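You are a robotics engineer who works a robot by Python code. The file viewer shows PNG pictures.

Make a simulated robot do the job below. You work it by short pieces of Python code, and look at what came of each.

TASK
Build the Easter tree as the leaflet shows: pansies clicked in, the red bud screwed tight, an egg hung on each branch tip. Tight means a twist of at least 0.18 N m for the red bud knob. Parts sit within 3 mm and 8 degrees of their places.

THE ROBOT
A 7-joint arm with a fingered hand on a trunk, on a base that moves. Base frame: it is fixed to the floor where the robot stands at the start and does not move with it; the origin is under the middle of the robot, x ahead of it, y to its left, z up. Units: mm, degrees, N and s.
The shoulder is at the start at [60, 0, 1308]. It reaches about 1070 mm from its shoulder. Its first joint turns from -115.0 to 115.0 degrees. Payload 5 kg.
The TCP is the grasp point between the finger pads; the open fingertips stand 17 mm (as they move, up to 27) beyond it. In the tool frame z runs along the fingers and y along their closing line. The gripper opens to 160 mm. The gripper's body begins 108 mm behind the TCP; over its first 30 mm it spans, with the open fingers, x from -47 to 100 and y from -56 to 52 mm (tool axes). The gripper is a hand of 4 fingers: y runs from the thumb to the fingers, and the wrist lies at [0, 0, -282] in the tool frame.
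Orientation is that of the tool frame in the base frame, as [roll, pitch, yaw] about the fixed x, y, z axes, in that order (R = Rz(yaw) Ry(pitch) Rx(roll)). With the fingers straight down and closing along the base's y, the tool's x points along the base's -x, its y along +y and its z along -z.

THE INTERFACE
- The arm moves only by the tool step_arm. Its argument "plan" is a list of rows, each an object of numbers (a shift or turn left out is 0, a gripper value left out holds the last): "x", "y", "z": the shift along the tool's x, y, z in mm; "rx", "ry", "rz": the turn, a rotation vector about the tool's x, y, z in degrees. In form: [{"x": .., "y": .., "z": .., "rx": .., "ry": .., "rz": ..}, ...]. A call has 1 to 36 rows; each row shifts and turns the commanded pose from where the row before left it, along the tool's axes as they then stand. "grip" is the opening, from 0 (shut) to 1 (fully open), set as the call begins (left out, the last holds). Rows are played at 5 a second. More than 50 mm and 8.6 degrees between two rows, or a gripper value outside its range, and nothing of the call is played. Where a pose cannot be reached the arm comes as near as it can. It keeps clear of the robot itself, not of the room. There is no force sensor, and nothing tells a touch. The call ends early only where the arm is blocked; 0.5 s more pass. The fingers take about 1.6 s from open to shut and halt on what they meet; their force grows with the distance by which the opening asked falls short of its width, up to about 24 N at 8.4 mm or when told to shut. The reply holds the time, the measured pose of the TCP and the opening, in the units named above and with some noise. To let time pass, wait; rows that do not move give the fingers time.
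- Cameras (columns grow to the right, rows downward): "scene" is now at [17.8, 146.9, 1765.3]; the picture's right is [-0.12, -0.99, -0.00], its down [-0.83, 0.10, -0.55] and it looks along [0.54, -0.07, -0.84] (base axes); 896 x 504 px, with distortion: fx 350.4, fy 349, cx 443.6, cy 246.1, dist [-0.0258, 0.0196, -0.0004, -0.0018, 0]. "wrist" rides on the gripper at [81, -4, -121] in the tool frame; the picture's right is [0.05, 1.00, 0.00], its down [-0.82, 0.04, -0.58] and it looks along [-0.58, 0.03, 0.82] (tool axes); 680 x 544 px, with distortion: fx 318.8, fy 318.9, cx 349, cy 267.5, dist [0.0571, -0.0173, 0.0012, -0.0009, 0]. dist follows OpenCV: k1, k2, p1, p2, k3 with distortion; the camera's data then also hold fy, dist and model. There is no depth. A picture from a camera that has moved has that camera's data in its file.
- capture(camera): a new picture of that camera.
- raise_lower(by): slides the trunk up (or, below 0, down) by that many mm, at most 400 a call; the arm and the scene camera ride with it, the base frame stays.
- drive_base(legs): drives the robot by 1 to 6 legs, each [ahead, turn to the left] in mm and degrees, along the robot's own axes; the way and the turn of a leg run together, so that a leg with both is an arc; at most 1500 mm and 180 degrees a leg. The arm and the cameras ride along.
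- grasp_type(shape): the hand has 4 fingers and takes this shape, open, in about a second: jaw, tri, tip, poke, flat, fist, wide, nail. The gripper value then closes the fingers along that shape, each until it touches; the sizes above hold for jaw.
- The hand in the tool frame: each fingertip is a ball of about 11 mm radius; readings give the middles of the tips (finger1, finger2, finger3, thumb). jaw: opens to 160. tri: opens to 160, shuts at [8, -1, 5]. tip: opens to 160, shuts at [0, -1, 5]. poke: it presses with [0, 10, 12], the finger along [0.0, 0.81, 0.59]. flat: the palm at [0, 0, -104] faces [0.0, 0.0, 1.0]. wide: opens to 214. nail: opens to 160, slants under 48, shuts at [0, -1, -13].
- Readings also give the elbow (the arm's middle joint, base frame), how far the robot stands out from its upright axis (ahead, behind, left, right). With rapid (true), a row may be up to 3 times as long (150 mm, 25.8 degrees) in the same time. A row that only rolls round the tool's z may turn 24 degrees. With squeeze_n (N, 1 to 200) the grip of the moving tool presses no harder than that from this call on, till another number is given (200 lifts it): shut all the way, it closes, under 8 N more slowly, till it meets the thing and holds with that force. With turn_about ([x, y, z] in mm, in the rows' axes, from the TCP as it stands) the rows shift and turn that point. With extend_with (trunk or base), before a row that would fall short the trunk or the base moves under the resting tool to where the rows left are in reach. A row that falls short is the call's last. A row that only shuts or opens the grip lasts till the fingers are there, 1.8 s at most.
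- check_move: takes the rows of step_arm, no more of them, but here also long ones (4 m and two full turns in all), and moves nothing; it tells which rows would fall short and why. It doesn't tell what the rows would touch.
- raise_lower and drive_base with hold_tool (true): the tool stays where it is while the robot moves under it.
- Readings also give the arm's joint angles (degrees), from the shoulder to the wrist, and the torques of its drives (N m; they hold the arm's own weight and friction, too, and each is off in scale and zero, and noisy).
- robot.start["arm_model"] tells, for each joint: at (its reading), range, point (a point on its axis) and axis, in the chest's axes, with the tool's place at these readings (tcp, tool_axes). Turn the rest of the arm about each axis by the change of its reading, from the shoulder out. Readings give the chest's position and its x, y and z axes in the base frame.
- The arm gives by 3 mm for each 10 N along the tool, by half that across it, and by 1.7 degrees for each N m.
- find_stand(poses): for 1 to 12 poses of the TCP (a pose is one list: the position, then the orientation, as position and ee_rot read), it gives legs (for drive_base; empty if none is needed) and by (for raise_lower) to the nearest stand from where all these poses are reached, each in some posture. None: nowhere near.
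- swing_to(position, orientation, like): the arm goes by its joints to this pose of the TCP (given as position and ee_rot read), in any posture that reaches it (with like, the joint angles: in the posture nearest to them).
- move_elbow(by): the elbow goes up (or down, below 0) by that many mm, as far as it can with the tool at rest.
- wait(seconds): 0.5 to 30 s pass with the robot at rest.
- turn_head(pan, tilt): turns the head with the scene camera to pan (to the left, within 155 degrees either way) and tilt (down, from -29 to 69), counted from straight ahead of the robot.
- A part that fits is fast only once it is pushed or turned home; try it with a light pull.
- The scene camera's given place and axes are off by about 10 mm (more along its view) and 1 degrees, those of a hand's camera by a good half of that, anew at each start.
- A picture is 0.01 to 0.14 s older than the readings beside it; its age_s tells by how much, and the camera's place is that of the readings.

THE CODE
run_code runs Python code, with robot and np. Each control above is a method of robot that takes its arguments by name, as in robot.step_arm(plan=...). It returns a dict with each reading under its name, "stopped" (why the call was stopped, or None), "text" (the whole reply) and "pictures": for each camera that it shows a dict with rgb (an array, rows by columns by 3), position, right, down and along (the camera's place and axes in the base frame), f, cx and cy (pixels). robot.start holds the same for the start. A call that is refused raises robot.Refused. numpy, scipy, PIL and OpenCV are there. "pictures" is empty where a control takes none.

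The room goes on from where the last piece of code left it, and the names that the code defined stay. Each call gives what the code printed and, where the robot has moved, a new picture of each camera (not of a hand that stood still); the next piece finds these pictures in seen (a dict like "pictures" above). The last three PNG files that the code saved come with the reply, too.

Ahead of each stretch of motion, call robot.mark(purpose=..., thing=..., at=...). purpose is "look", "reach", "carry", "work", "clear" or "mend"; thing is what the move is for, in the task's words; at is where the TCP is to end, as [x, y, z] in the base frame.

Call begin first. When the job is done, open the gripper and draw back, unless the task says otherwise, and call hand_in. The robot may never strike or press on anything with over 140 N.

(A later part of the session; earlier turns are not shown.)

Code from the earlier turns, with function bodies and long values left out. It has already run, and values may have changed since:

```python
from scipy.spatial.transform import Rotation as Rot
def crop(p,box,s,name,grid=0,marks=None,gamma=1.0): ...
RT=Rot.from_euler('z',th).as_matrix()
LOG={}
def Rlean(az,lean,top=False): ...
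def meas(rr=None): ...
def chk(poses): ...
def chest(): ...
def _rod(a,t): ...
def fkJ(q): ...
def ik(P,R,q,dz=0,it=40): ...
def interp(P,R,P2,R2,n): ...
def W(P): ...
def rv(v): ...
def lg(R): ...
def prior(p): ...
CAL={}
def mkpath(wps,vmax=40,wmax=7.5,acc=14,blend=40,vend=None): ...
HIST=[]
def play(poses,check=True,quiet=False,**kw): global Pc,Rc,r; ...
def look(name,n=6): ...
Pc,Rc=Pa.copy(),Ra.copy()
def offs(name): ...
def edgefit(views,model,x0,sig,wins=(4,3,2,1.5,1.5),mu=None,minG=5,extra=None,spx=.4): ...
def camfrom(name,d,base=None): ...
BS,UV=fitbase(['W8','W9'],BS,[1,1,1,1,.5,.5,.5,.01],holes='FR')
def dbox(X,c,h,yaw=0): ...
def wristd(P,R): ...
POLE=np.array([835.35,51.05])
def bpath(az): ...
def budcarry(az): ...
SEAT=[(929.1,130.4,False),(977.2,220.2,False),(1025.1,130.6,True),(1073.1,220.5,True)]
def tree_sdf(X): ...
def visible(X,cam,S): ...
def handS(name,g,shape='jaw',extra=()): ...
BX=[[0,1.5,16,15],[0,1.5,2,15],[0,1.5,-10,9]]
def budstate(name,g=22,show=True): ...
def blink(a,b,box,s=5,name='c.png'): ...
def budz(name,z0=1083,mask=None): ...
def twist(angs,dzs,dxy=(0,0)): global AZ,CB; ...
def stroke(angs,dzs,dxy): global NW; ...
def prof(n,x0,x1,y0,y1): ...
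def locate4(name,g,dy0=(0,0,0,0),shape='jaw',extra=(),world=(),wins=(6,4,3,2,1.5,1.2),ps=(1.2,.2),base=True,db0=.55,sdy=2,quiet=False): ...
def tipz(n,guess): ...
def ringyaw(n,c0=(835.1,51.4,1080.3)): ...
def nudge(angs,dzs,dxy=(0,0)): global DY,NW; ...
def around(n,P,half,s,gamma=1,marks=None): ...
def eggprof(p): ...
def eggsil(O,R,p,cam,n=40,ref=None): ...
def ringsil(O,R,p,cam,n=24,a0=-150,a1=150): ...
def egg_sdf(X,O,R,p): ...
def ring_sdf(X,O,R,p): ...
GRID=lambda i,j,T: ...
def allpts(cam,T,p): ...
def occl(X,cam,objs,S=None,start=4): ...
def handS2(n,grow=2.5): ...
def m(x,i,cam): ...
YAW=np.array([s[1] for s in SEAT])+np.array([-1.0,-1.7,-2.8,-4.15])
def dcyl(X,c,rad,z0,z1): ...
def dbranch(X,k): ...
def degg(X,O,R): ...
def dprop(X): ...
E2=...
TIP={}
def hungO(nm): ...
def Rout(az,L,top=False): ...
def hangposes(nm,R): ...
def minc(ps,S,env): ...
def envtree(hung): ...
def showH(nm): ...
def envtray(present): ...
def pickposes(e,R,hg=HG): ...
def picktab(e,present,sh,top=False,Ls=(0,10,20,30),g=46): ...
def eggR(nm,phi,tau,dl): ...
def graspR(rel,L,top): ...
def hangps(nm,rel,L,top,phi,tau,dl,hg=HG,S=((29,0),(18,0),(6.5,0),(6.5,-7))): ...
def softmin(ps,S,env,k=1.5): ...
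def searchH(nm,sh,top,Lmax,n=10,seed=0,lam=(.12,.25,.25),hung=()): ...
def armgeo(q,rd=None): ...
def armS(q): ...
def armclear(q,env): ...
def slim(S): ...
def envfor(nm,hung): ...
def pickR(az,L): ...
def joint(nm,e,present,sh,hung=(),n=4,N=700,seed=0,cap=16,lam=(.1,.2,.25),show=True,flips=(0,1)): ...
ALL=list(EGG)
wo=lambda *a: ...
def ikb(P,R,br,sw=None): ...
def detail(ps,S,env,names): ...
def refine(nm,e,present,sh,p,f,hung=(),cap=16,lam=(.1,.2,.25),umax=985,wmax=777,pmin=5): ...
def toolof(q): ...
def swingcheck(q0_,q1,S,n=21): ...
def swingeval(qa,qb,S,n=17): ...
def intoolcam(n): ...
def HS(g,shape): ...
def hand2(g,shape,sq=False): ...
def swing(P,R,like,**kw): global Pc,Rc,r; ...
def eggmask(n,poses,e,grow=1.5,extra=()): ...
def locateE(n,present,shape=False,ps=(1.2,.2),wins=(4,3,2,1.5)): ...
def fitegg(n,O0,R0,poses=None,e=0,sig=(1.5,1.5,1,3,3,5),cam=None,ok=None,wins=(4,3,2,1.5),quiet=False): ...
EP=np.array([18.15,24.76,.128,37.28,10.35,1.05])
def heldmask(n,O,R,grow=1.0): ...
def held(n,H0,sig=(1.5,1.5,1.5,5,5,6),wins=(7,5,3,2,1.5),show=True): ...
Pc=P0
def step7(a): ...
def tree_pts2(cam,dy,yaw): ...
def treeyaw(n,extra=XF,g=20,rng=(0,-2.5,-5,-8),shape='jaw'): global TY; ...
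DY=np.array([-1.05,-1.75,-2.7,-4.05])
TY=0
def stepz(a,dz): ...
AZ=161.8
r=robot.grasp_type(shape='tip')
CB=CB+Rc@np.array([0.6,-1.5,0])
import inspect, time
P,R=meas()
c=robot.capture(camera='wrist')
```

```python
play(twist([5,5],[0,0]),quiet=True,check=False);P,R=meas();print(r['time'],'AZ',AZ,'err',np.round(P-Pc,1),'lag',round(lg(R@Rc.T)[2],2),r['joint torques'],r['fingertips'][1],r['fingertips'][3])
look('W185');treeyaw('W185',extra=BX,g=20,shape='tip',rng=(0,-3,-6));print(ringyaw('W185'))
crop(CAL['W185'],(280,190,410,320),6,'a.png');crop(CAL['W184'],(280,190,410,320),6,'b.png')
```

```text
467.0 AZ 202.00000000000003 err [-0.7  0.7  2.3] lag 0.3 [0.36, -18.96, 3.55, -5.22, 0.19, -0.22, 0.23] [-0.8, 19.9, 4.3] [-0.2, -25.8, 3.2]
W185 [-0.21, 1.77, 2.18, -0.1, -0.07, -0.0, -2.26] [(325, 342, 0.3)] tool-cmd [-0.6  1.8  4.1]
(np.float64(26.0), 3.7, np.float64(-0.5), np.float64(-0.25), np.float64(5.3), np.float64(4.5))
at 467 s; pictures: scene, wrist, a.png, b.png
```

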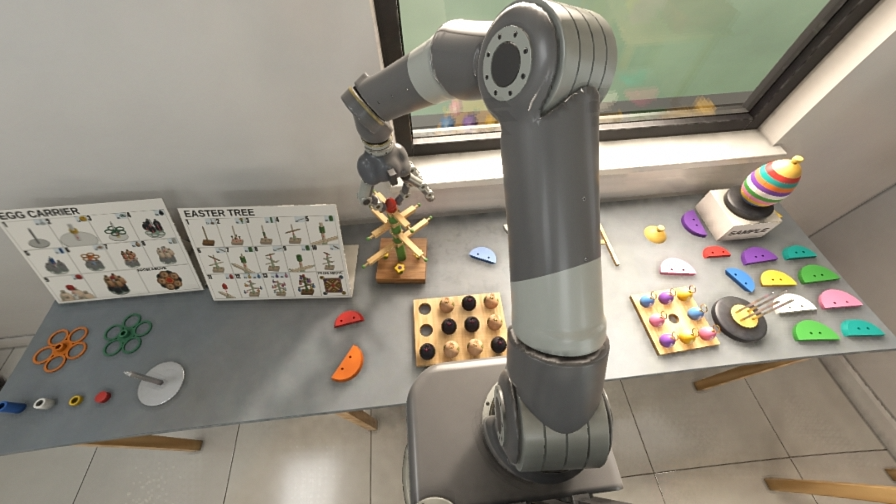

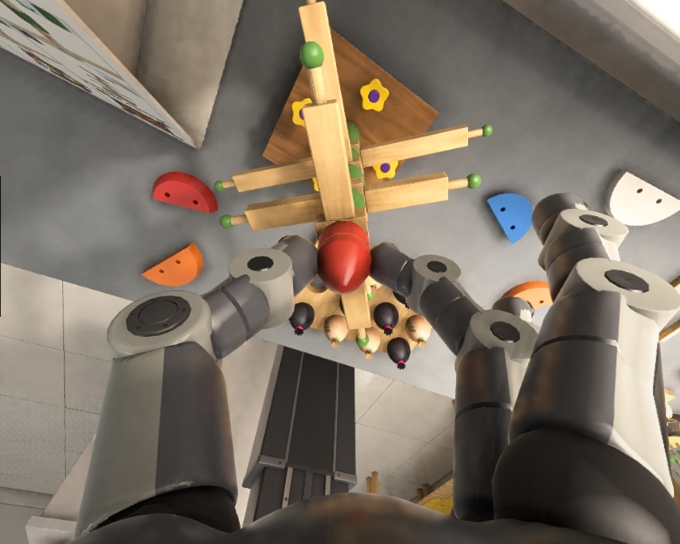

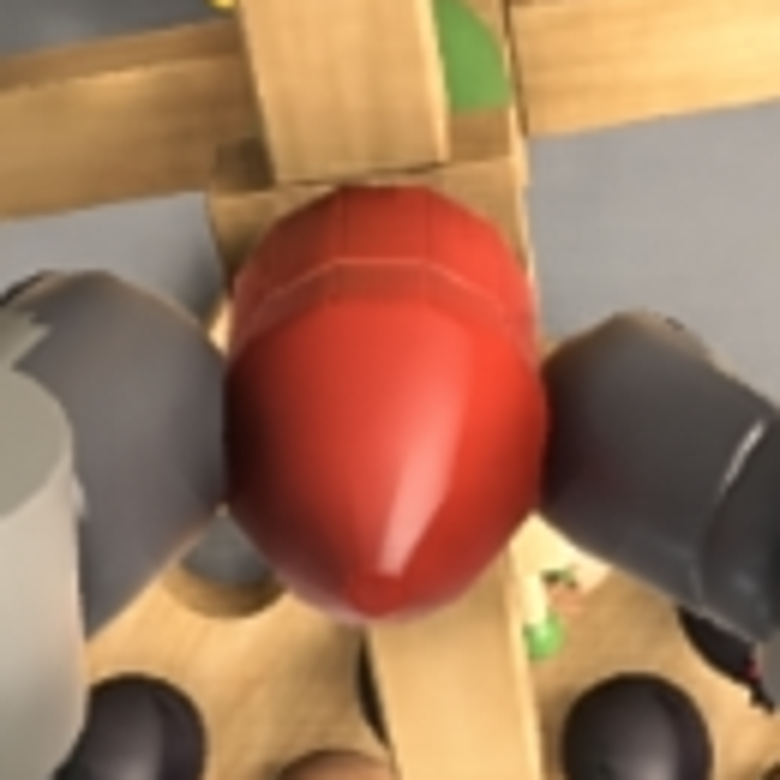

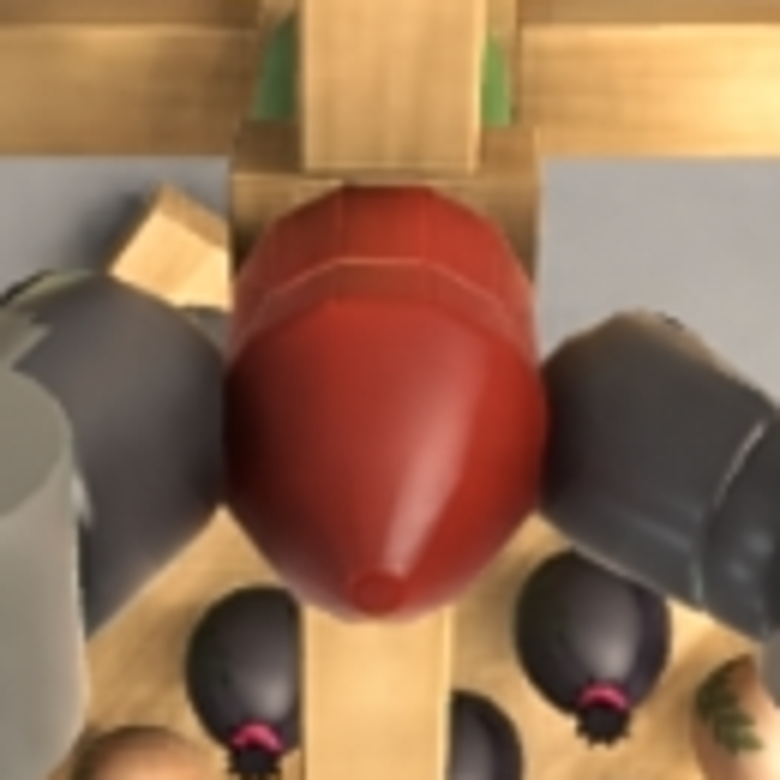

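```python
play(twist([5,5],[0,0]),quiet=True,check=False);P,R=meas();print(r['time'],'AZ',AZ,'err',np.round(P-Pc,1),'lag',round(lg(R@Rc.T)[2],2),r['joint torques'],r['fingertips'][1],r['fingertips'][3])
look('W186');treeyaw('W186',extra=BX,g=20,shape='tip',rng=(0,-3,-6));print(ringyaw('W186'))
crop(CAL['W186'],(280,190,410,320),6,'a.png')
```

```text
467.7 AZ 192.00000000000003 err [-0.6  0.7  2.1] lag 0.5 [-0.22, -19.61, 3.64, -4.59, 0.43, -0.19, 0.25] [-0.8, 19.9, 4.3] [-0.2, -25.8, 3.2]
W186 [-0.71, 1.96, 2.27, -0.08, -0.03, -0.0, -2.29] [(319, 343, 0.35)] tool-cmd [-0.5  1.8  3.9]
(np.float64(18.0), 5.6, np.float64(0.0), np.float64(-0.25), np.float64(5.2), np.float64(4.6))
at 468 s; pictures: scene, wrist, a.png
```

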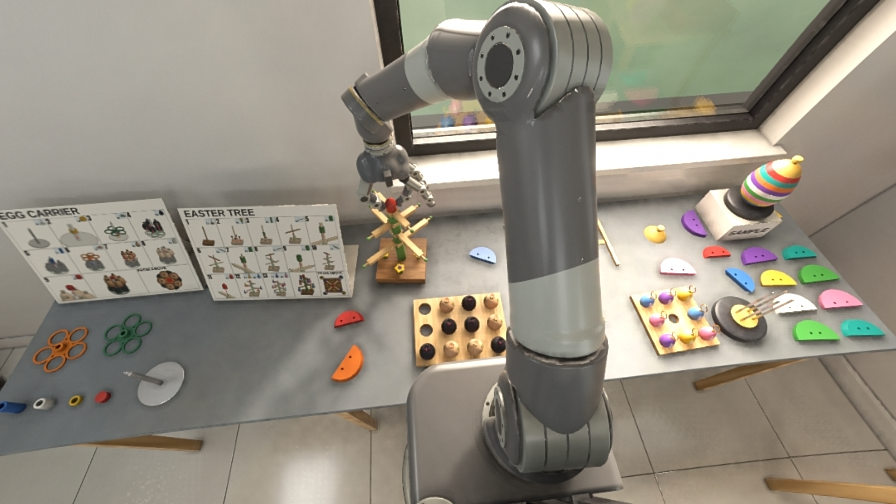

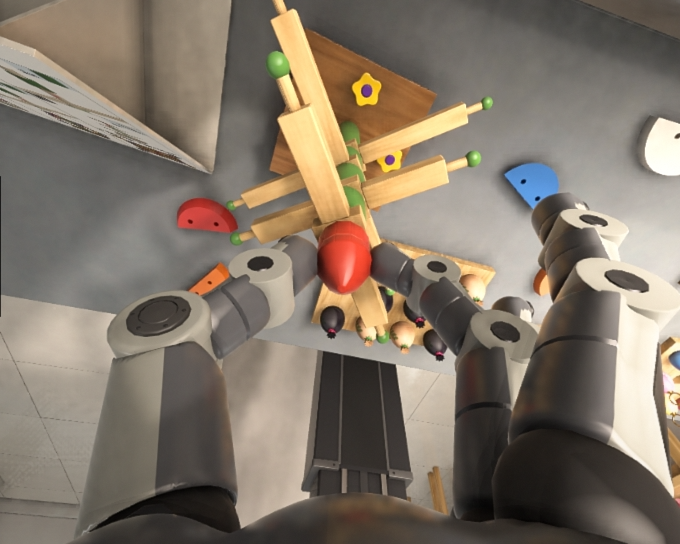

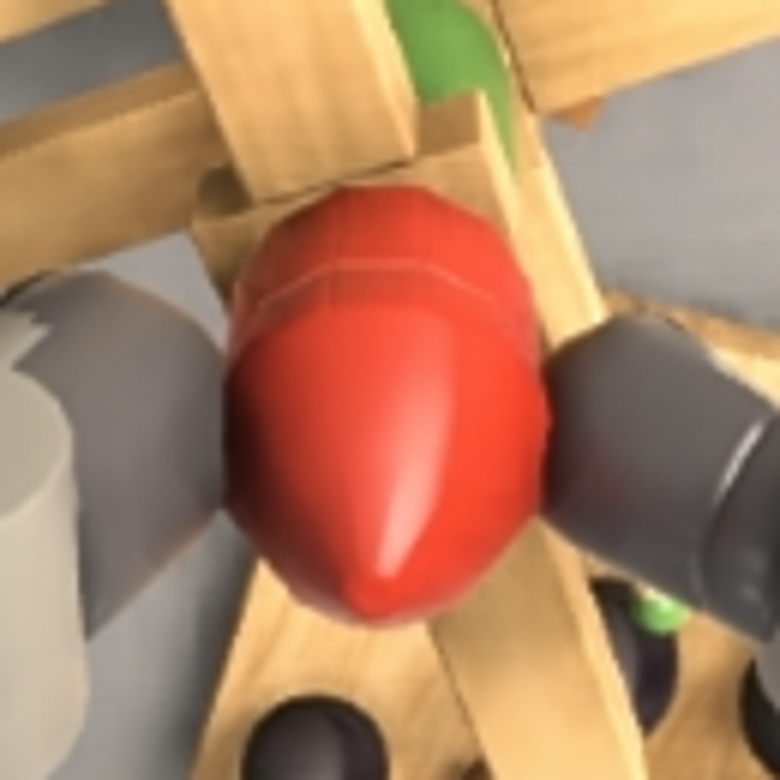

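```python
play(twist([3,3],[-0.3,0]),quiet=True,check=False);P,R=meas();print(r['time'],'AZ',AZ,'err',np.round(P-Pc,1),'lag',round(lg(R@Rc.T)[2],2),r['joint torques'],r['fingertips'][1],r['fingertips'][3])
tq=[r['joint torques'][6]];lagz=[lg(R@Rc.T)[2]]
for i in range(3):
    r=robot.wait(seconds=0.5);P,R=meas();tq.append(r['joint torques'][6]);lagz.append(lg(R@Rc.T)[2])
print(tq,np.mean(tq),np.round(lagz,2))
look('W187');treeyaw('W187',extra=BX,g=20,shape='tip',rng=(0,-3,-6));print(ringyaw('W187'))
crop(CAL['W187'],(280,190,410,320),6,'a.png')
```

```text
468.4 AZ 186.00000000000003 err [-0.5  0.1  3.9] lag 0.6 [-0.22, -18.84, 4.19, -4.97, 0.61, 0.0, 0.26] [-0.8, 19.9, 4.3] [-0.2, -25.8, 3.2]
[0.26, 0.26, 0.26, 0.26] 0.26 [0.6 0.6 0.6 0.6]
W187 [0.05, 1.98, 1.82, -0.18, -0.12, -0.0, -2.36] [(289, 324, 0.41)] tool-cmd [-0.1  1.9  3.8]
(np.float64(13.0), 6.5, np.float64(0.0), np.float64(-0.25), np.float64(4.9), np.float64(4.2))
at 470 s; pictures: scene, wrist, a.png
```

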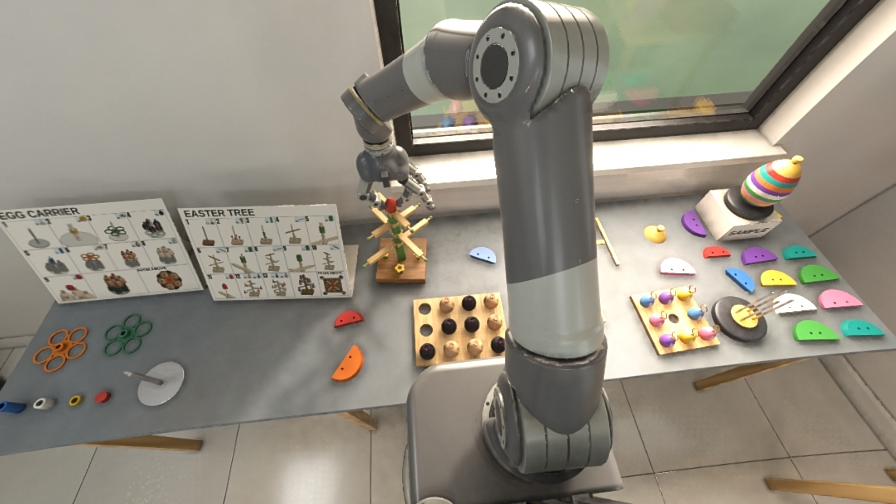

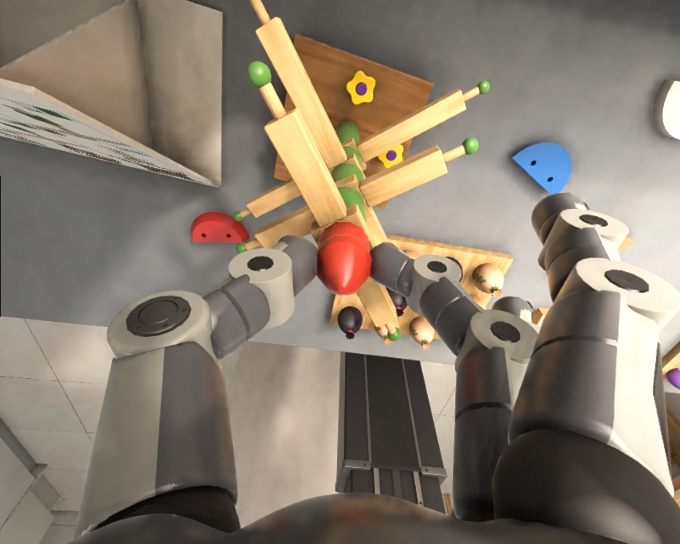

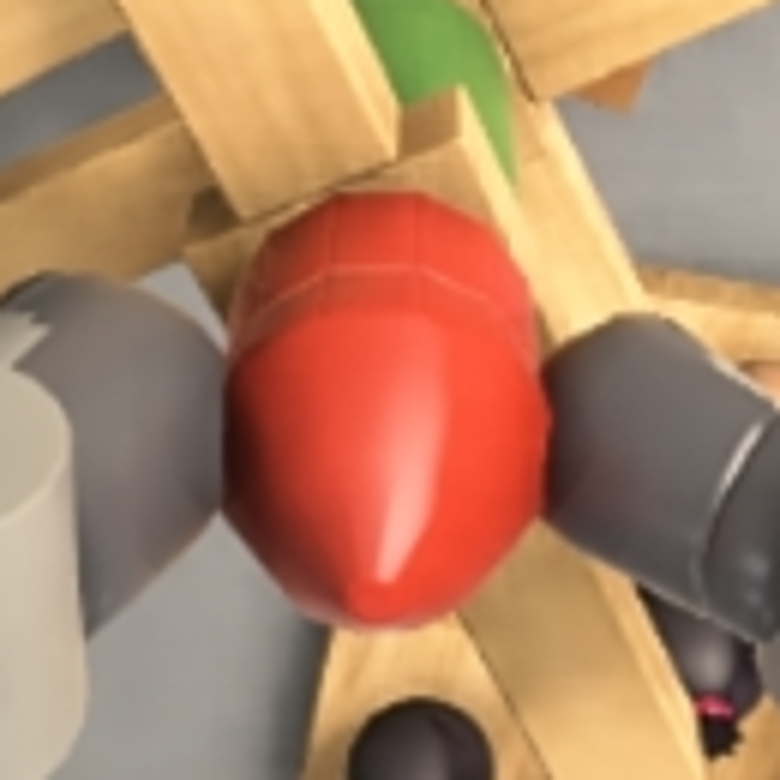

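```python
print(SEAT,BS)
def treefit(n,g,shape,extra=(),world=(),wins=(4,3,2,1.5),ps=(1.5,.25),sdy=1.5,sty=1.5,dy0=None,ty0=None,setcal=True):
    pri=prior(LOG[n]);q=dict(CAL[n]);q['mask']=np.ones((544,680),bool);q['mask'][485:]=False
    dy0=DY if dy0 is None else dy0;ty0=TY if ty0 is None else ty0
    S=handS(n,g,shape,extra)
    if len(world): S=np.vstack([S,world])
    A=tree_pts2(q,dy0,ty0)[0];ok=visible(A,q,S)&((A-q['position'])@q['along']>40)
    def m(x,i,cam):
        c=camfrom(n,x[:6],pri);a,t=tree_pts2(c,x[7:11],x[6]);return a[ok],t[ok],c
    x,sd,UV,st=edgefit([q],m,np.r_[np.zeros(6),ty0,dy0],[ps[0]]*3+[ps[1],ps[1],.05,sty]+[sdy]*4,wins=wins,minG=4)
    if setcal: CAL[n]=camfrom(n,x[:6],pri)
    print(n,np.round(x[:7],2).tolist(),'branch',np.round(x[7:]+x[6],2).tolist(),st,'tool-cmd',np.round(offs(n)[0],2));return x,UV[0]
xs=[]
for n in['W184','W185','W186','W187']:
    x,uv=treefit(n,20,'tip',BX);xs.append(x)
xs=np.array(xs);print(xs.mean(0));crop(CAL['W187'],(150,0,550,380),2.5,'a.png',marks=uv)
```

```text
[(929.1, 130.4, False), (977.2, 220.2, False), (1025.1, 130.6, True), (1073.1, 220.5, True)] [835.4  51.  834.8  -4.3  74.4  51.8   3.4   6. ]
W184 [-0.52, 1.52, 2.31, -0.13, -0.05, -0.0, -2.14] branch [-3.26, -3.93, -4.93, -6.52] [(328, 356, 0.26)] tool-cmd [-0.6  1.5  4.1]
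W185 [-0.14, 1.65, 2.11, -0.08, -0.05, -0.0, -2.1] branch [-3.26, -4.18, -4.96, -6.52] [(323, 340, 0.28)] tool-cmd [-0.6  1.7  4.1]
W186 [-0.58, 1.76, 2.18, -0.03, -0.0, -0.0, -2.3] branch [-3.25, -3.17, -4.91, -6.61] [(320, 347, 0.31)] tool-cmd [-0.4  1.6  3.8]
W187 [0.19, 1.7, 1.61, -0.1, -0.08, -0.0, -2.29] branch [-3.32, -3.97, -4.99, -6.77] [(295, 324, 0.32)] tool-cmd [0.  1.6 3.6]
[-0.3  1.7  2.1 -0.1 -0.  -0.  -2.2 -1.1 -1.6 -2.7 -4.4]
at 470 s; pictures: a.png
```

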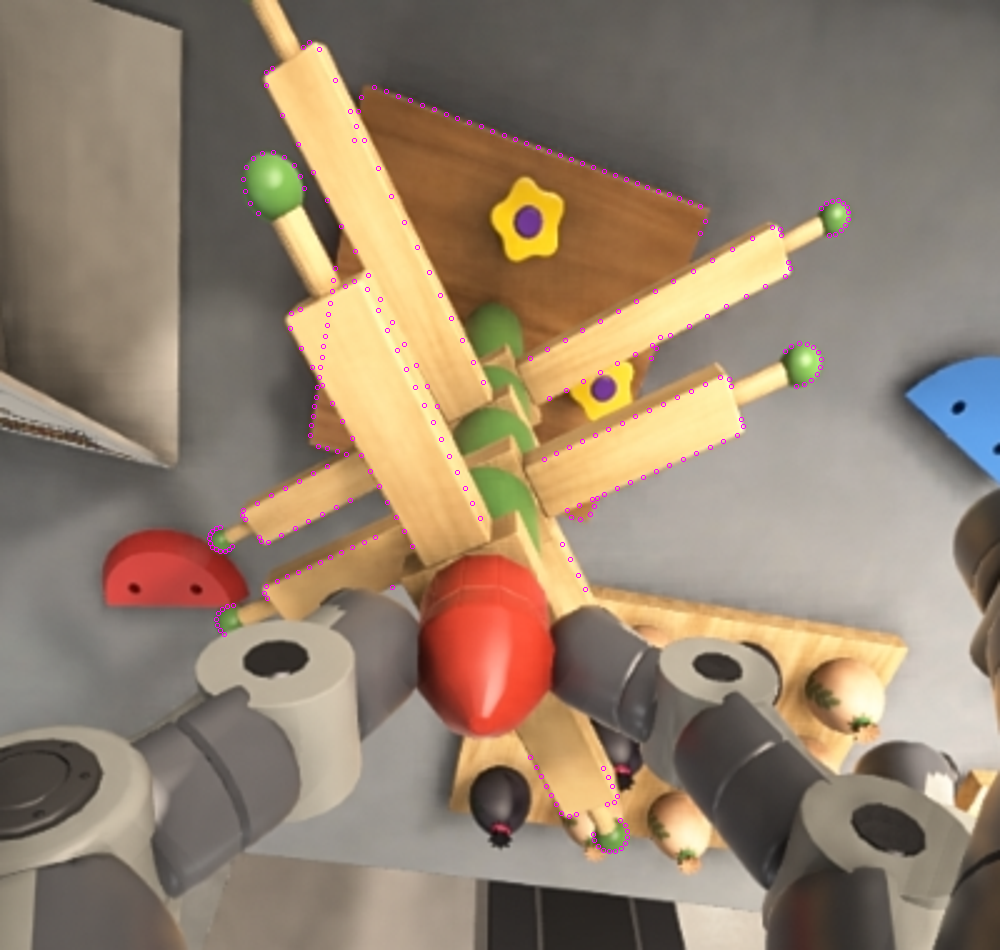

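```python
TY=-2.25;DY=np.array([-1.1,-1.7,-2.7,-4.4]);sh_=np.array([0.3,-1.5])
POLE=np.array(POLE)+sh_;BS=np.array(BS,float);BS[:2]+=sh_
def settree():
    global YAW
    YAW=np.array([s[1] for s in SEAT])+DY+TY
    for nm,t in TIP.items():
        a=YAW[t['k']]
        if abs((t['az']-a+180)%360-180)>90: a=(a+180)%360
        t['az']=a;t['d']=np.array([np.cos(np.radians(a)),np.sin(np.radians(a)),0])
settree();print(POLE,YAW,{k:round(v['az'],1) for k,v in TIP.items()})
E2['base']=lambda X:dbox(X,[*POLE,817],[75,75,18],-6.5)
t0=time.time()
PL={}
PL['b2FR']=((0,1),'tip',refine('b2FR',(0,1),ALL,'tip',[273,20,0,0,0,3],1),1)
PL['b1BR']=((1,2),'tip',refine('b1BR',(1,2),wo((0,1)),'tip',[33,32,0,8,0,4],0,hung=('b2FR',)),0)
PL['b1FL']=((2,0),'tip',refine('b1FL',(2,0),wo((0,1),(1,2)),'tip',[126,-30,8,-5,3,3],1,hung=('b2FR','b1BR')),1)
PL['b2BL']=((2,2),'jaw',refine('b2BL',(2,2),wo((0,1),(1,2),(2,0)),'jaw',[282,9.4,-10,-7,-3,6.6],1,hung=('b2FR','b1BR','b1FL')),1)
print(time.time()-t0)
```

```text
[835.6  49.5] [127.1 216.2 125.6 213.8] {'b1FL': np.float64(127.0), 'b1BR': np.float64(307.0), 'b2FR': np.float64(216.2), 'b2BL': np.float64(36.2), 'b3FL': np.float64(125.6), 'b3BR': np.float64(305.6), 'b4FR': np.float64(213.8), 'b4BL': np.float64(33.9)}
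b2FR (0, 1) tip [274.9, 23.8, -0.0, -0.0, 0.0, 3.0] w 743 [354, 363, 372, 374] wrist [ 639. -108. 1205.]
  pick [(5.9, 'tray', 'pose0', [0, -36, 4, 13]), (7.8, 'table', 'pose0', [30, 94, 5, 11]), (21.0, 'g12', 'pose0', [0, -58, -67, 20])]
  hang [(16.6, 'b4', 'pose3', [-59, 0, -127, 8]), (23.6, 'b2', 'pose2', [0, -43, -12, 16])]
b1BR (1, 2) tip [36.3, 32.9, 0.1, 1.4, 0.0, 4.4] w 684 [592, 585, 579, 581] wrist [ 871. -205. 1139.]
  pick [(5.0, 'table', 'pose0', [30, 94, 5, 11]), (7.2, 'tray', 'pose0', [0, -36, 4, 13]), (9.8, 'g22', 'pose0', [30, 65, -70, 16]), (11.9, 'flat', 'pose0', [30, 124, -14, 11])]
  hang [(16.0, 'b1', 'pose2', [-30, 94, 5, 11]), (16.0, 'sill', 'pose0', [0, -64, -52, 20]), (17.5, 'pansy', 'pose3', [30, 94, 5, 11]), (17.6, 'trunk', 'pose2', [-30, 94, 5, 11]), (22.7, 'b2', 'pose2', [-30, 98, -38, 15])]
b1FL (2, 0) tip [128.5, -25.8, 8.8, 0.2, 10.1, 3.1] w 743 [520, 519, 517, 519] wrist [ 653.  194. 1163.]
  pick [(5.4, 'g21', 'pose0', [0, -59, -43, 19]), (6.0, 'tray', 'pose0', [0, -36, 4, 13]), (6.9, 'table', 'pose0', [-30, 94, 5, 11]), (8.4, 'g10', 'pose0', [0, -36, 4, 13])]
  hang [(15.2, 'b2', 'pose2', [30, 105, -30, 14]), (15.2, 'b3', 'pose2', [36, 25, -119, 14]), (15.2, 'leaf', 'pose3', [0, -45, -17, 17]), (15.7, 'eb2FR', 'pose2', [-30, 124, -14, 11]), (15.7, 'figs', 'pose3', [-30, 124, -14, 11])]
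b2BL (2, 2) jaw [277.8, 9.6, -11.6, -5.3, 0.0, 6.9] w 764 [770, 760, 749, 750] wrist [ 969.  218. 1218.]
  pick [(5.0, 'tray', 'pose0', [30, 24, 6, 11]), (16.1, 'g21', 'pose0', [-30, 24, 6, 11]), (17.9, 'table', 'pose0', [30, 34, 6, 11]), (24.2, 'disc', 'pose0', [30, 50, -12, 14])]
  hang [(10.7, 'b4', 'pose3', [-34, 25, -119, 14]), (10.7, 'leaf', 'pose3', [-15, -42, -137, 14]), (10.7, 'wall', 'pose0', [89, 1, -133, 12]), (15.6, 'b2', 'pose2', [-30, 24, 6, 11])]
12.372292518615723
at 470 s; pictures: none, as the robot has not moved
```

```python
def plposes(nm,S=((29,0),(18,0),(6.5,0),(6.5,-7))):
    e,sh,p,f=PL[nm];RP=pickR(p[0],p[1]);return pickposes(e,RP,p[5])[0],hangps(nm,p[0]-90+180*f,p[1],False,p[2],p[3],p[4],p[5],S=S)
print(r['joint angles'],[ (j['range']) for j in robot.start['arm_model']['joints']] if 'joints' in robot.start['arm_model'] else robot.start['arm_model'].keys())
for nm in PL:
    pk,hs=plposes(nm)
    print(nm,'pick',np.round(pk[0]),np.round(ikb(*pk,1)),np.round(ikb(*pk,-1)))
    print('     hang',np.round(hs[0][0]),np.round(ikb(*hs[0],1)),np.round(ikb(*hs[0],-1)))
print(robot.check_move(plan=[{'z':-50}])['text'])
```

```text
[1.3, 37.1, 30.6, 96.8, -39.2, 61.4, 105.3] dict_keys(['at', 'range', 'point', 'axis', 'slides', 'tcp', 'tool_axes'])
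b2FR pick [ 500. -730.  835.] [ 72.  82.  -1.  49. -20.  86.  72.] [  68.   83.  -12.   49. -138.  -87.  -62.]
     hang [724. -34. 947.] [nan nan nan nan nan nan nan] [-17.  37.  -8. 138. -39. -26. -66.]
b1BR pick [ 564. -782.  836.] [ 40.  78. -23.  70. -28.  43.   7.] [  44.   76.  -17.   70.  165.  -45. -145.]
     hang [919. -64. 900.] [ 26.  64.  28.  93.  10.  27. 161.] [ -3.  60.  -9.  93. -96. -48. -34.]
b1FL pick [ 616. -663.  835.] [  53.   83.   -8.   49.  -21.   88. -126.] [  55.   83.   -5.   49. -153.  -88.  107.]
     hang [747. 157. 900.] [ -50.   52.   -5.  108.  -59.   23. -175.] [ -73.   58.  -33.  108. -146.  -17.  -55.]
b2BL pick [ 623. -781.  839.] [ 63.  86.  -2.  38. -18.  78.  81.] [  60.   86.  -12.   38. -141.  -79.  -58.]
     hang [948. 127. 952.] [-31.  81.  -6.  31. -38.  98.  50.] [ -33.   81.  -12.   31. -153.  -97.  -72.]
every row is in reach
fingertips at the last pose, as now bent (base frame): [[818.0, 315.0, 1146.0], [755.0, 364.0, 1146.0], [766.0, 285.0, 1146.0], [732.0, 404.0, 1148.0]]
at 470 s; pictures: scene, wrist
```

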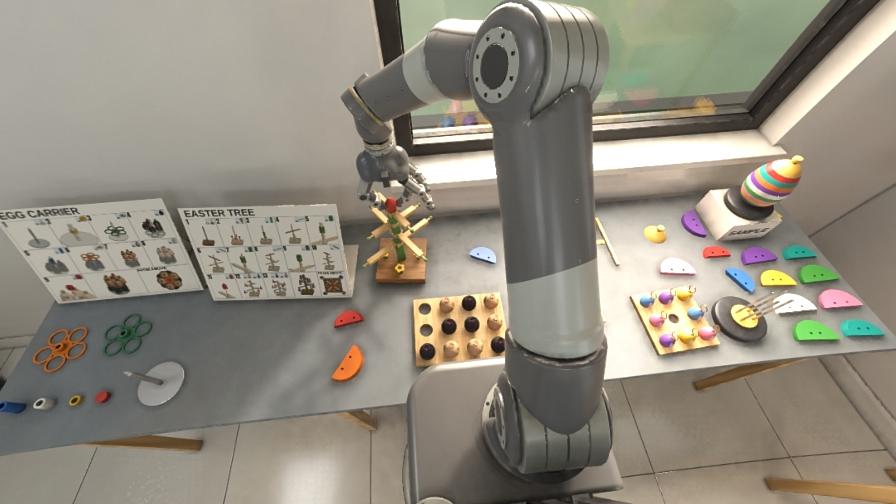

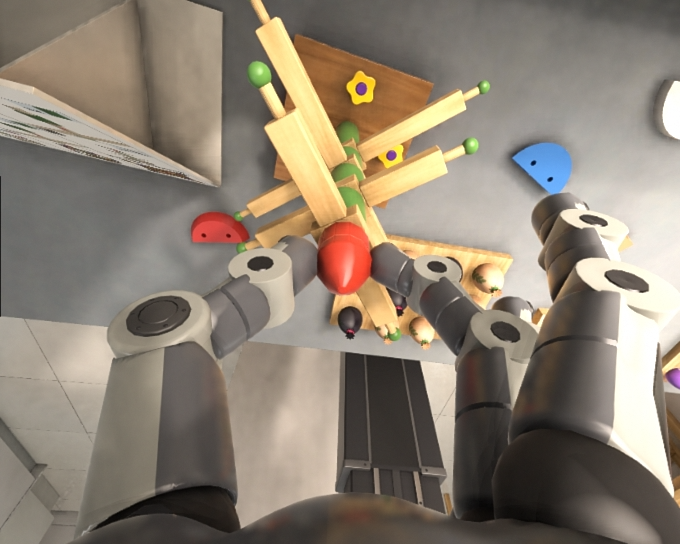

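```python
def wrap(a): return (np.array(a)+180)%360-180
def ikfix(P,R,j3,br,q1=None):
    "closed wrist solution with J3 fixed"
    c,C=chest();Wl=C.T@(np.array(P)-282*R[:,2]-c);Rl=C.T@R
    a=np.degrees(np.arctan2(Wl[1],Wl[0]-60));q=np.array([-a+j3*.5,50,j3,90,0,0,0.]) if q1 is None else np.array(q1,float)
    q[2]=j3
    for k in range(40):
        p,Rr,J,pts=fkJ(q);e=Wl-pts[5]
        if np.linalg.norm(e)<.02:break
        Jw=np.array([np.cross(J[3:,i]/300,pts[5]-pts[i]) for i in(0,1,3)]).T
        dq=np.degrees(np.linalg.solve(Jw.T@Jw+9*np.eye(3),Jw.T@e));dq*=min(1,20/np.abs(dq).max());q[[0,1,3]]+=dq
    q[4:]=0;p,Rr,J,pts=fkJ(q);a5,a6,a7=(J[3:,i]/300 for i in(4,5,6));z=Rl[:,2]
    b=np.arccos(np.clip(a5@z,-1,1));s=np.sin(b/2)/np.sin(np.radians(60))
    if s>1 or np.linalg.norm(e)>1: return q*np.nan
    q[5]=br*2*np.degrees(np.arcsin(s));z1=_rod(a6,np.radians(q[5]))@a7
    ang=lambda u,v,ax:np.degrees(np.arctan2(np.cross(u,v)@ax,u@v-(u@ax)*(v@ax)))
    q[4]=ang(z1,z,a5);Rr=fkJ(q)[1];q[6]=ang(Rr[:,0],Rl[:,0],z);return q
print(ikfix(Pc,Rc,30.6,1))
for nm in PL:
    pk,hs=plposes(nm);print(nm)
    for j3 in(-40,-20,0,20,40): print('   ',np.round(ikfix(*pk,j3,1)),np.round(ikfix(*hs[0],j3,1)),np.round(ikfix(*hs[0],j3,-1))[4:])
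Q=np.array([h[2]['joint angles'] for h in HIST]);print(np.round(Q[::8]).astype(int).tolist())
```

```text
[  1.2  37.3  30.6  96.8 -39.4  61.2 106.3]
b2FR
    [ 57.  88. -40.  49.  17.  96.  52.] [-48.  47. -40. 138. 108.  48. 121.] [-47. -48. -34.]
    [ 64.  84. -20.  49.  -1.  89.  62.] [-29.  39. -20. 138. 118.  33. 110.] [-45. -33. -53.]
    [ 73.  82.   0.  49. -21.  86.  72.] [ -9.  37.   0. 138. 135.  23.  92.] [-33. -23. -76.]
    [ 82.  84.  20.  49. -43.  87.  80.] [ 10.  39.  20. 138. 168.  17.  56.] [  -3.  -17. -116.]
    [ 89.  88.  40.  49. -67.  93.  86.] [  30.   47.   40.  138. -149.   22.    2.] [  42.  -22. -167.]
b1BR
    [ 31.  83. -40.  70.   1.  43. -10.] [-25.  69. -40.  93.  74.  74. 110.] [-65. -74. -29.]
    [ 42.  77. -20.  70. -34.  44.  10.] [-11.  62. -20.  93.  65.  56. 116.] [-85. -56. -34.]
    [ 54.  75.   0.  70. -64.  52.  22.] [  4.  59.   0.  93.  52.  41. 127.] [-107.  -41.  -32.]
    [ 67.  77.  20.  70. -90.  65.  25.] [ 20.  62.  20.  93.  27.  30. 147.] [-138.  -30.  -18.]
    [  78.   83.   40.   70. -114.   80.   22.] [  34.   69.   40.   93.  -19.   26. -176.] [174. -26.  17.]
b1FL
    [  40.   88.  -40.   49.   10.   95. -142.] [-79.  62. -40. 108.  43.  21. 100.] [-126.  -21.  -69.]
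    [  48.   84.  -20.   49.   -9.   90. -132.] [-63.  54. -20. 108. -22.  16. 157.] [166. -16. -15.]
    [  57.   82.    0.   49.  -30.   88. -122.] [ -46.   51.    0.  108.  -67.   26. -171.] [127. -26.  22.]
    [  65.   84.   20.   49.  -52.   91. -115.] [ -29.   54.   20.  108.  -89.   41. -166.] [112. -41.  36.]
    [  73.   88.   40.   49.  -76.   98. -110.] [ -12.   62.   40.  108. -108.   59. -169.] [104. -59.  43.]
b2BL
    [ 52.  90. -40.  38.  22.  85.  66.] [-40.  85. -40.  31.  -5. 100.  40.] [-123. -100.  -79.]
    [ 57.  87. -20.  38.   2.  80.  74.] [-35.  82. -20.  31. -24.  98.  46.] [-145.  -98.  -75.]
    [ 64.  86.   0.  38. -19.  78.  82.] [-30.  81.   0.  31. -44.  98.  51.] [-164.  -98.  -69.]
    [ 71.  87.  20.  38. -42.  79.  88.] [-24.  82.  20.  31. -65. 101.  55.] [ 177. -101.  -63.]
    [ 76.  90.  40.  38. -66.  84.  93.] [-19.  85.  40.  31. -87. 106.  56.] [ 160. -106.  -56.]
[[44, 52, -14, 110, -129, -42, -67], [-50, 57, -19, 115, 8, -3, -91], [-39, 50, -12, 115, 2, 3, -94], [-15, 52, 8, 117, 8, -6, -107], [-26, 73, -22, 66, -121, -72, -21], [-22, 71, -18, 72, -115, -68, -28], [-25, 60, -21, 97, -108, -49, -16], [25, 59, -21, 120, -96, -20, -115], [-25, 58, -20, 100, -110, -44, -21], [-24, 59, -19, 100, -108, -42, -24], [17, 55, -27, 124, -110, -40, -97], [-45, 60, -15, 96, -11, 22, -1], [50, 52, 12, 104, -78, 4, -25], [6, 60, 8, 120, -37, -57, -79], [0, 36, 38, 104, -47, 54, -1], [-49, 65, 19, 106, -143, 34, 46], [11, 72, -37, 83, -109, -48, 119], [-34, 40, -20, 111, -139, -38, 52], [-43, 40, -29, 113, -112, -32, 44], [-66, 48, -49, 105, -117, -53, 143], [-42, 33, -28, 113, -125, -34, 56], [-44, 32, -31, 111, -139, -50, 58], [-32, 34, -14, 97, -154, -60, -144], [-68, 58, -70, 97, -98, -82, 155], [-54, 42, -44, 97, -128, -66, -83], [-51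, 40, -40, 98, -132, -63, -126], [72, 67, 0, 78, -11, 47, 89], [4, 38, 35, 97, -43, 63, 89], [2, 38, 32, 97, -41, 62, 101], [-2, 37, 26, 96, -36, 60, 129], [5, 38, 36, 97, -44, 63, 82]]
at 470 s; pictures: none, as the robot has not moved
```

```python
def eggS(H):
    O,R=H;L=[(0,0,-2,18.6),(0,0,-9,16),(0,0,11,14)]+[(EP[4]*np.cos(a),0,EP[3]+EP[4]*np.sin(a),1.2) for a in np.linspace(0,2*np.pi,16,endpoint=False)]
    L=np.array(L,float);L[:,:3]=O+L[:,:3]@R.T;return L
HUNG=[];PRES=list(ALL)
def envall(hung=None,pres=None):
    e=envtree(HUNG if hung is None else hung);e.update(envtray(PRES if pres is None else pres));e.update({k:E2[k] for k in('cone','rack','sample')});return e
def pathcheck(ps,S,env,start=None,q=None,n=3,skip=0,every=3,thr=25):
    P,R=start or (Pc,Rc);q=np.array(r['joint angles']) if q is None else q;worst={};Q=[]
    for i,(P2,R2) in enumerate(ps):
        for p,Rr in interp(np.array(P,float),R,P2,R2,n):
            q,e,pts=ik(p,Rr,q)
            if i>=skip:
                X=p+S[:,:3]@Rr.T
                for k,f in env.items():
                    d=(f(X)-S[:,3]).min()
                    if d<worst.get(k,(thr,))[0]: worst[k]=(round(float(d),1),i)
        a=armclear(q,{k:env[k] for k in('wall','sill','leaf','trunk','sample','rods') if k in env})
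        if a[0]<worst.get('arm',(60,))[0]: worst['arm']=(a[0],a[1],i)
        if i%every==0 or i==len(ps)-1: Q.append((i,np.round(q).astype(int).tolist(),round(wristd(P2,R2))))
        P,R=P2,R2
    print(len(ps),'rows; near:',worst)
    for x in Q: print('   ',x)
    return q
def mixR(Ra,Rb,s): return Ra@rv(lg(Ra.T@Rb)*s)
pk,hs=plposes('b2FR');RP=pk[1];HOV=pk[0]+[0,0,58]
R0=Rlean(AZ+.5,0)
ps0=[(Pc+[0,0,4],R0)]+mkpath([(Pc+[0,0,75],R0,30),((690,-330,1150),mixR(R0,RP,.5),150),(HOV+[15,40,70],RP,50),(HOV,RP)],vmax=45,wmax=8)[1:]
q=pathcheck(ps0,HS(46,'tip'),envall(),skip=3);print(chk(ps0));print([np.round(p[0]).tolist() for p in ps0[:6]])
```

```text
26 rows; near: {'g01': (17.7, 25)}
    (0, [1, 37, 31, 97, -39, 62, 105], 576)
    (3, [8, 28, 32, 99, -34, 68, 100], 564)
    (6, [23, 20, 30, 111, -24, 64, 95], 505)
    (9, [37, 18, 25, 116, -18, 65, 88], 478)
    (12, [48, 22, 17, 115, -17, 66, 82], 484)
    (15, [57, 32, 10, 108, -17, 67, 79], 522)
    (18, [64, 45, 4, 94, -18, 72, 76], 591)
    (21, [70, 62, 0, 71, -19, 83, 74], 682)
    (24, [72, 74, -1, 56, -21, 87, 71], 725)
    (25, [73, 75, -1, 55, -21, 88, 71], 729)
every row is in reach
[[836.0, 48.0, 1106.0], [836.0, 48.0, 1131.0], [834.0, 44.0, 1165.0], [819.0, 5.0, 1173.0], [803.0, -36.0, 1171.0], [787.0, -77.0, 1168.0]]
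at 470 s; pictures: scene, wrist
```

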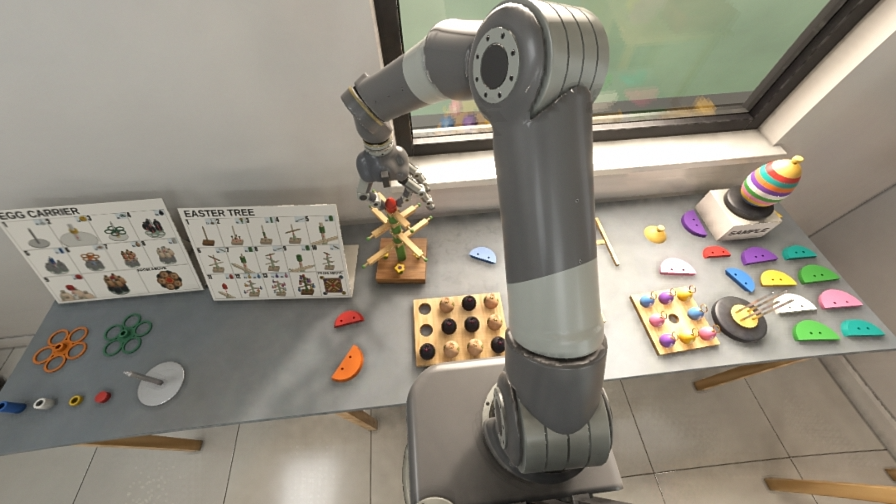

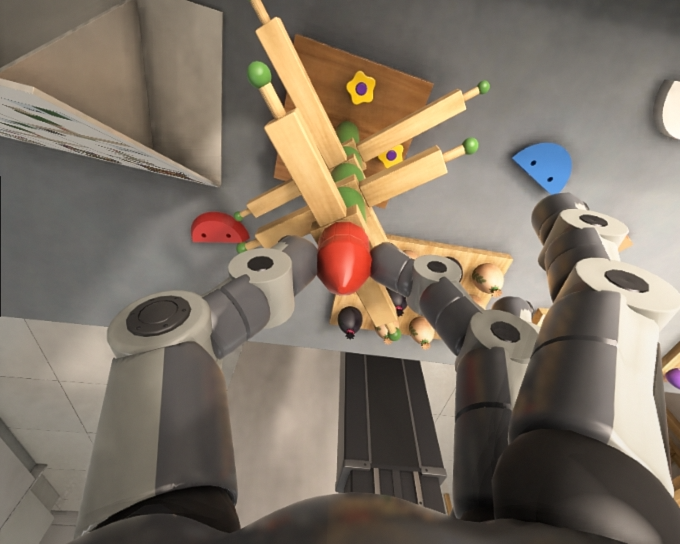

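```python
robot.mark(purpose='clear',thing='red bud',at=W(Pc+[0,0,4]))
play([(Pc+[0,0,1.5],R0),(Pc+[0,0,4],R0)],grip=46/160,check=False)
look('W188');x,uv=treefit('W188',46,'tip',BX);print(ringyaw('W188',c0=(835.4,49.9,1080.3)))
crop(CAL['W188'],(280,190,410,320),6,'a.png')
```

```text
t 470.7 2 rows; cmd [ 835.7   48.3 1105.5] err [ 0.9 -0.4 -0.4] [-0.1, -0.01, 0.3] open 33.3 q [1.3, 36.8, 30.5, 96.9, -39.2, 61.5, 105.1] tips [-0.5, 23.4, 5.7] [0.2, -29.9, 3.9]
W188 [-0.33, 0.04, 1.51, -0.02, 0.02, -0.0, -2.12] branch [-3.05, -3.75, -4.73, -6.3] [(307, 331, 0.34)] tool-cmd [ 0.2 -0.5  1.2]
(np.float64(15.0), 8.3, np.float64(0.5), np.float64(-0.5), np.float64(5.5), np.float64(4.5))
at 471 s; pictures: scene, wrist, a.png
```

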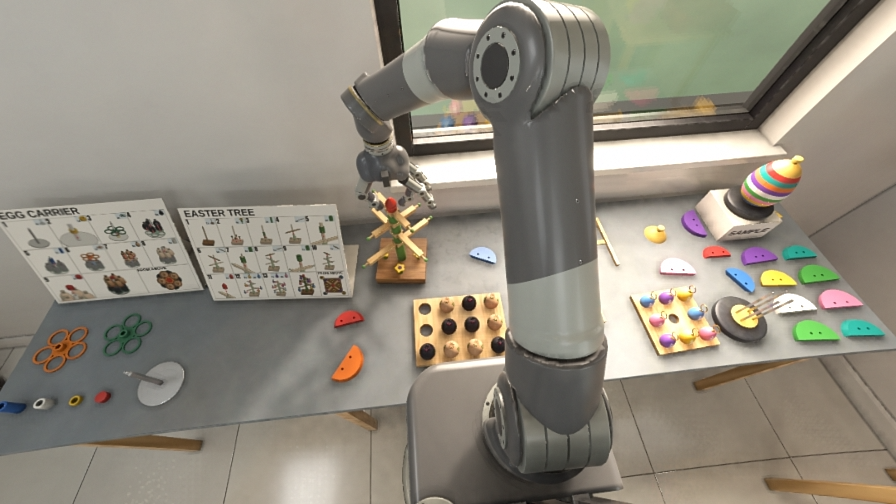

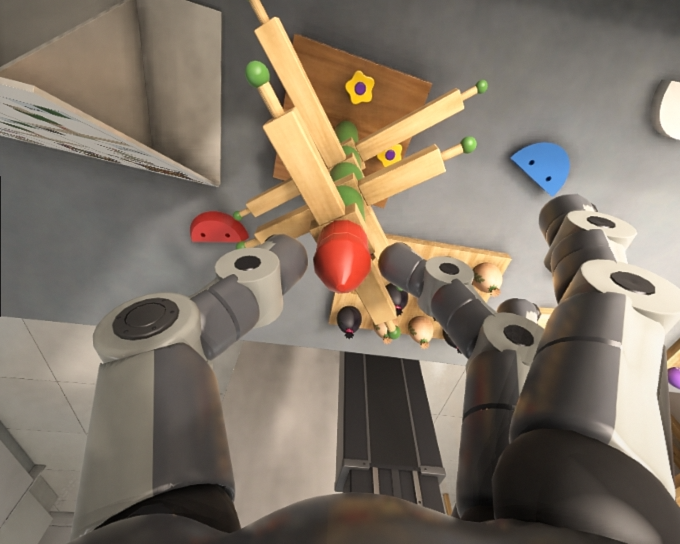

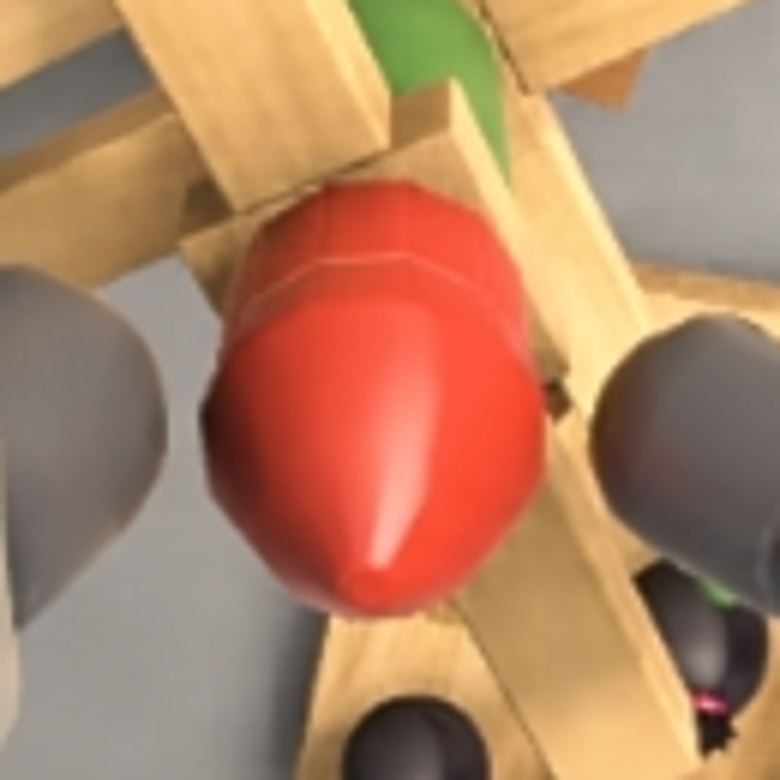

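```python
Q=np.array([h[2]['joint angles'] for h in HIST]);T=np.array([h[2]['joint torques'] for h in HIST]);tt=np.array([h[2]['time'] for h in HIST])
d7=np.r_[0,np.diff(Q[:,6])];vert=np.array([abs(h[1][2,2])>.99 for h in HIST])
free=(tt<380)
for nm_,m in(('J7 up',d7>3),('J7 down',d7<-3),('still',abs(d7)<=3)):
    k=m&vert&free;print(nm_,k.sum(),np.round(T[k,6].mean(),3),np.round(T[k,6].std(),3))
for i in range(len(HIST)-42,len(HIST)):
    h=HIST[i];Rm=RT.T@Rot.from_euler('xyz',h[2]['ee_rot'],degrees=True).as_matrix()
    print(tt[i],Q[i,6],T[i,6],round(lg(Rm@h[1].T)[2],2),h[2]['opening'],h[2]['shape'],round(h[0][2],1))
```

```text
J7 up 10 0.025 0.035
J7 down 10 0.004 0.037
still 35 0.02 0.038
413.6 -57.8 0.23 0.1 19.4 jaw 1101.1
416.0 -52.5 0.11 0.0 45.7 jaw 1157.1
419.7 -137.7 -0.01 0.05 45.7 jaw 1020.0
426.4 88.0 0.03 -0.11 45.7 jaw 937.2
428.3 88.9 0.06 0.0 45.7 jaw 837.4
429.6 88.9 -0.02 -0.01 32.6 jaw 837.4
431.5 87.2 -0.1 -0.01 30.2 jaw 932.4
434.5 89.5 0.07 -0.1 30.2 jaw 838.2
441.3 84.3 0.08 0.2 46.6 jaw 1138.5
442.6 87.4 0.09 0.2 46.6 jaw 1104.3
444.3 87.5 -0.01 0.2 20.7 jaw 1104.3
445.4 88.1 0.01 0.1 15.7 jaw 1104.3
446.2 88.7 -0.04 0.3 13.1 jaw 1104.3
446.7 89.4 0.03 0.2 12.8 jaw 1104.3
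447.2 90.4 0.07 0.1 12.7 jaw 1104.3
447.7 91.9 0.07 0.3 12.8 jaw 1104.3
448.5 93.6 0.12 0.1 12.2 jaw 1104.3
449.1 95.3 0.1 0.2 12.0 jaw 1104.3
449.7 97.9 0.09 0.4 11.9 jaw 1104.3
450.7 100.5 0.12 0.6 11.5 jaw 1104.3
451.6 100.6 0.14 0.6 11.5 jaw 1102.3
452.0 100.7 0.14 0.6 11.5 jaw 1100.8
452.6 103.1 0.16 0.4 11.4 jaw 1100.5
453.4 106.8 0.16 0.5 10.9 jaw 1100.3
454.0 110.7 0.18 0.1 10.6 jaw 1100.2
454.8 114.5 0.14 0.2 10.5 jaw 1099.9
455.4 120.0 0.17 0.2 10.5 jaw 1099.5
455.9 124.4 0.18 0.2 10.4 jaw 1099.2
456.4 128.5 0.22 0.6 10.4 jaw 1098.8
457.1 128.8 0.03 0.1 15.9 jaw 1101.0
457.8 128.8 0.02 0.0 47.6 jaw 1101.0
458.9 109.0 0.04 0.1 47.3 jaw 1106.3
461.3 73.0 0.07 -0.0 84.0 tip 1106.3
462.7 73.3 0.0 -0.1 39.2 tip 1106.3
464.2 73.3 -0.04 -0.1 25.4 tip 1106.3
464.8 73.3 0.05 -0.1 25.5 tip 1104.8
465.2 73.4 0.07 -0.1 25.7 tip 1103.3
466.2 82.5 0.15 0.3 25.9 tip 1101.8
467.0 91.4 0.23 0.3 26.1 tip 1101.8
467.7 100.1 0.25 0.5 26.1 tip 1101.8
468.4 105.2 0.26 0.6 26.1 tip 1101.5
470.7 105.1 -0.05 0.3 33.3 tip 1105.5
at 471 s; pictures: none, as the robot has not moved
```

```python
TY=-2.15;DY=np.array([-1.0,-1.65,-2.65,-4.25]);settree()
pk,hs=plposes('b2FR');RP=pk[1];HOV=pk[0]+[0,0,58]
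ps0=mkpath([(Pc+[0,0,75],R0,30),((690,-330,1150),mixR(R0,RP,.5),150),(HOV+[15,40,70],RP,50),(HOV,RP)],vmax=45,wmax=8)
print([np.round(p[0]).tolist() for p in ps0[:5]])
robot.mark(purpose='reach',thing='yellow egg',at=W(pk[0]))
play(ps0)
look('W189');x,uv=locateE('W189',PRES);crop(CAL['W189'],(150,60,560,400),2.4,'a.png',marks=uv)
```

```text
[[836.0, 48.0, 1113.0], [836.0, 48.0, 1135.0], [834.0, 44.0, 1169.0], [819.0, 5.0, 1177.0], [803.0, -36.0, 1174.0]]
t 476.3 26 rows; cmd [ 500.1 -729.9  893.1] err [-0.9 -0.7  1.5] [0.3, -0.14, 0.2] open 47.5 q [72.9, 74.6, -0.3, 54.9, -21.8, 88.3, 70.9] tips [-0.1, 32.9, 6.3] [0.1, -35.7, 4.3]
W189 cam [1.28, 0.01, 0.27, -0.01, 0.11, 0.04] [0.02, 0.03, 0.04] [(459, 498, 0.29)] tool-cmd [ 1.4 -0.6  0.9] [0.2, -0.04, 0.12]
at 476 s; pictures: scene, wrist, a.png
```

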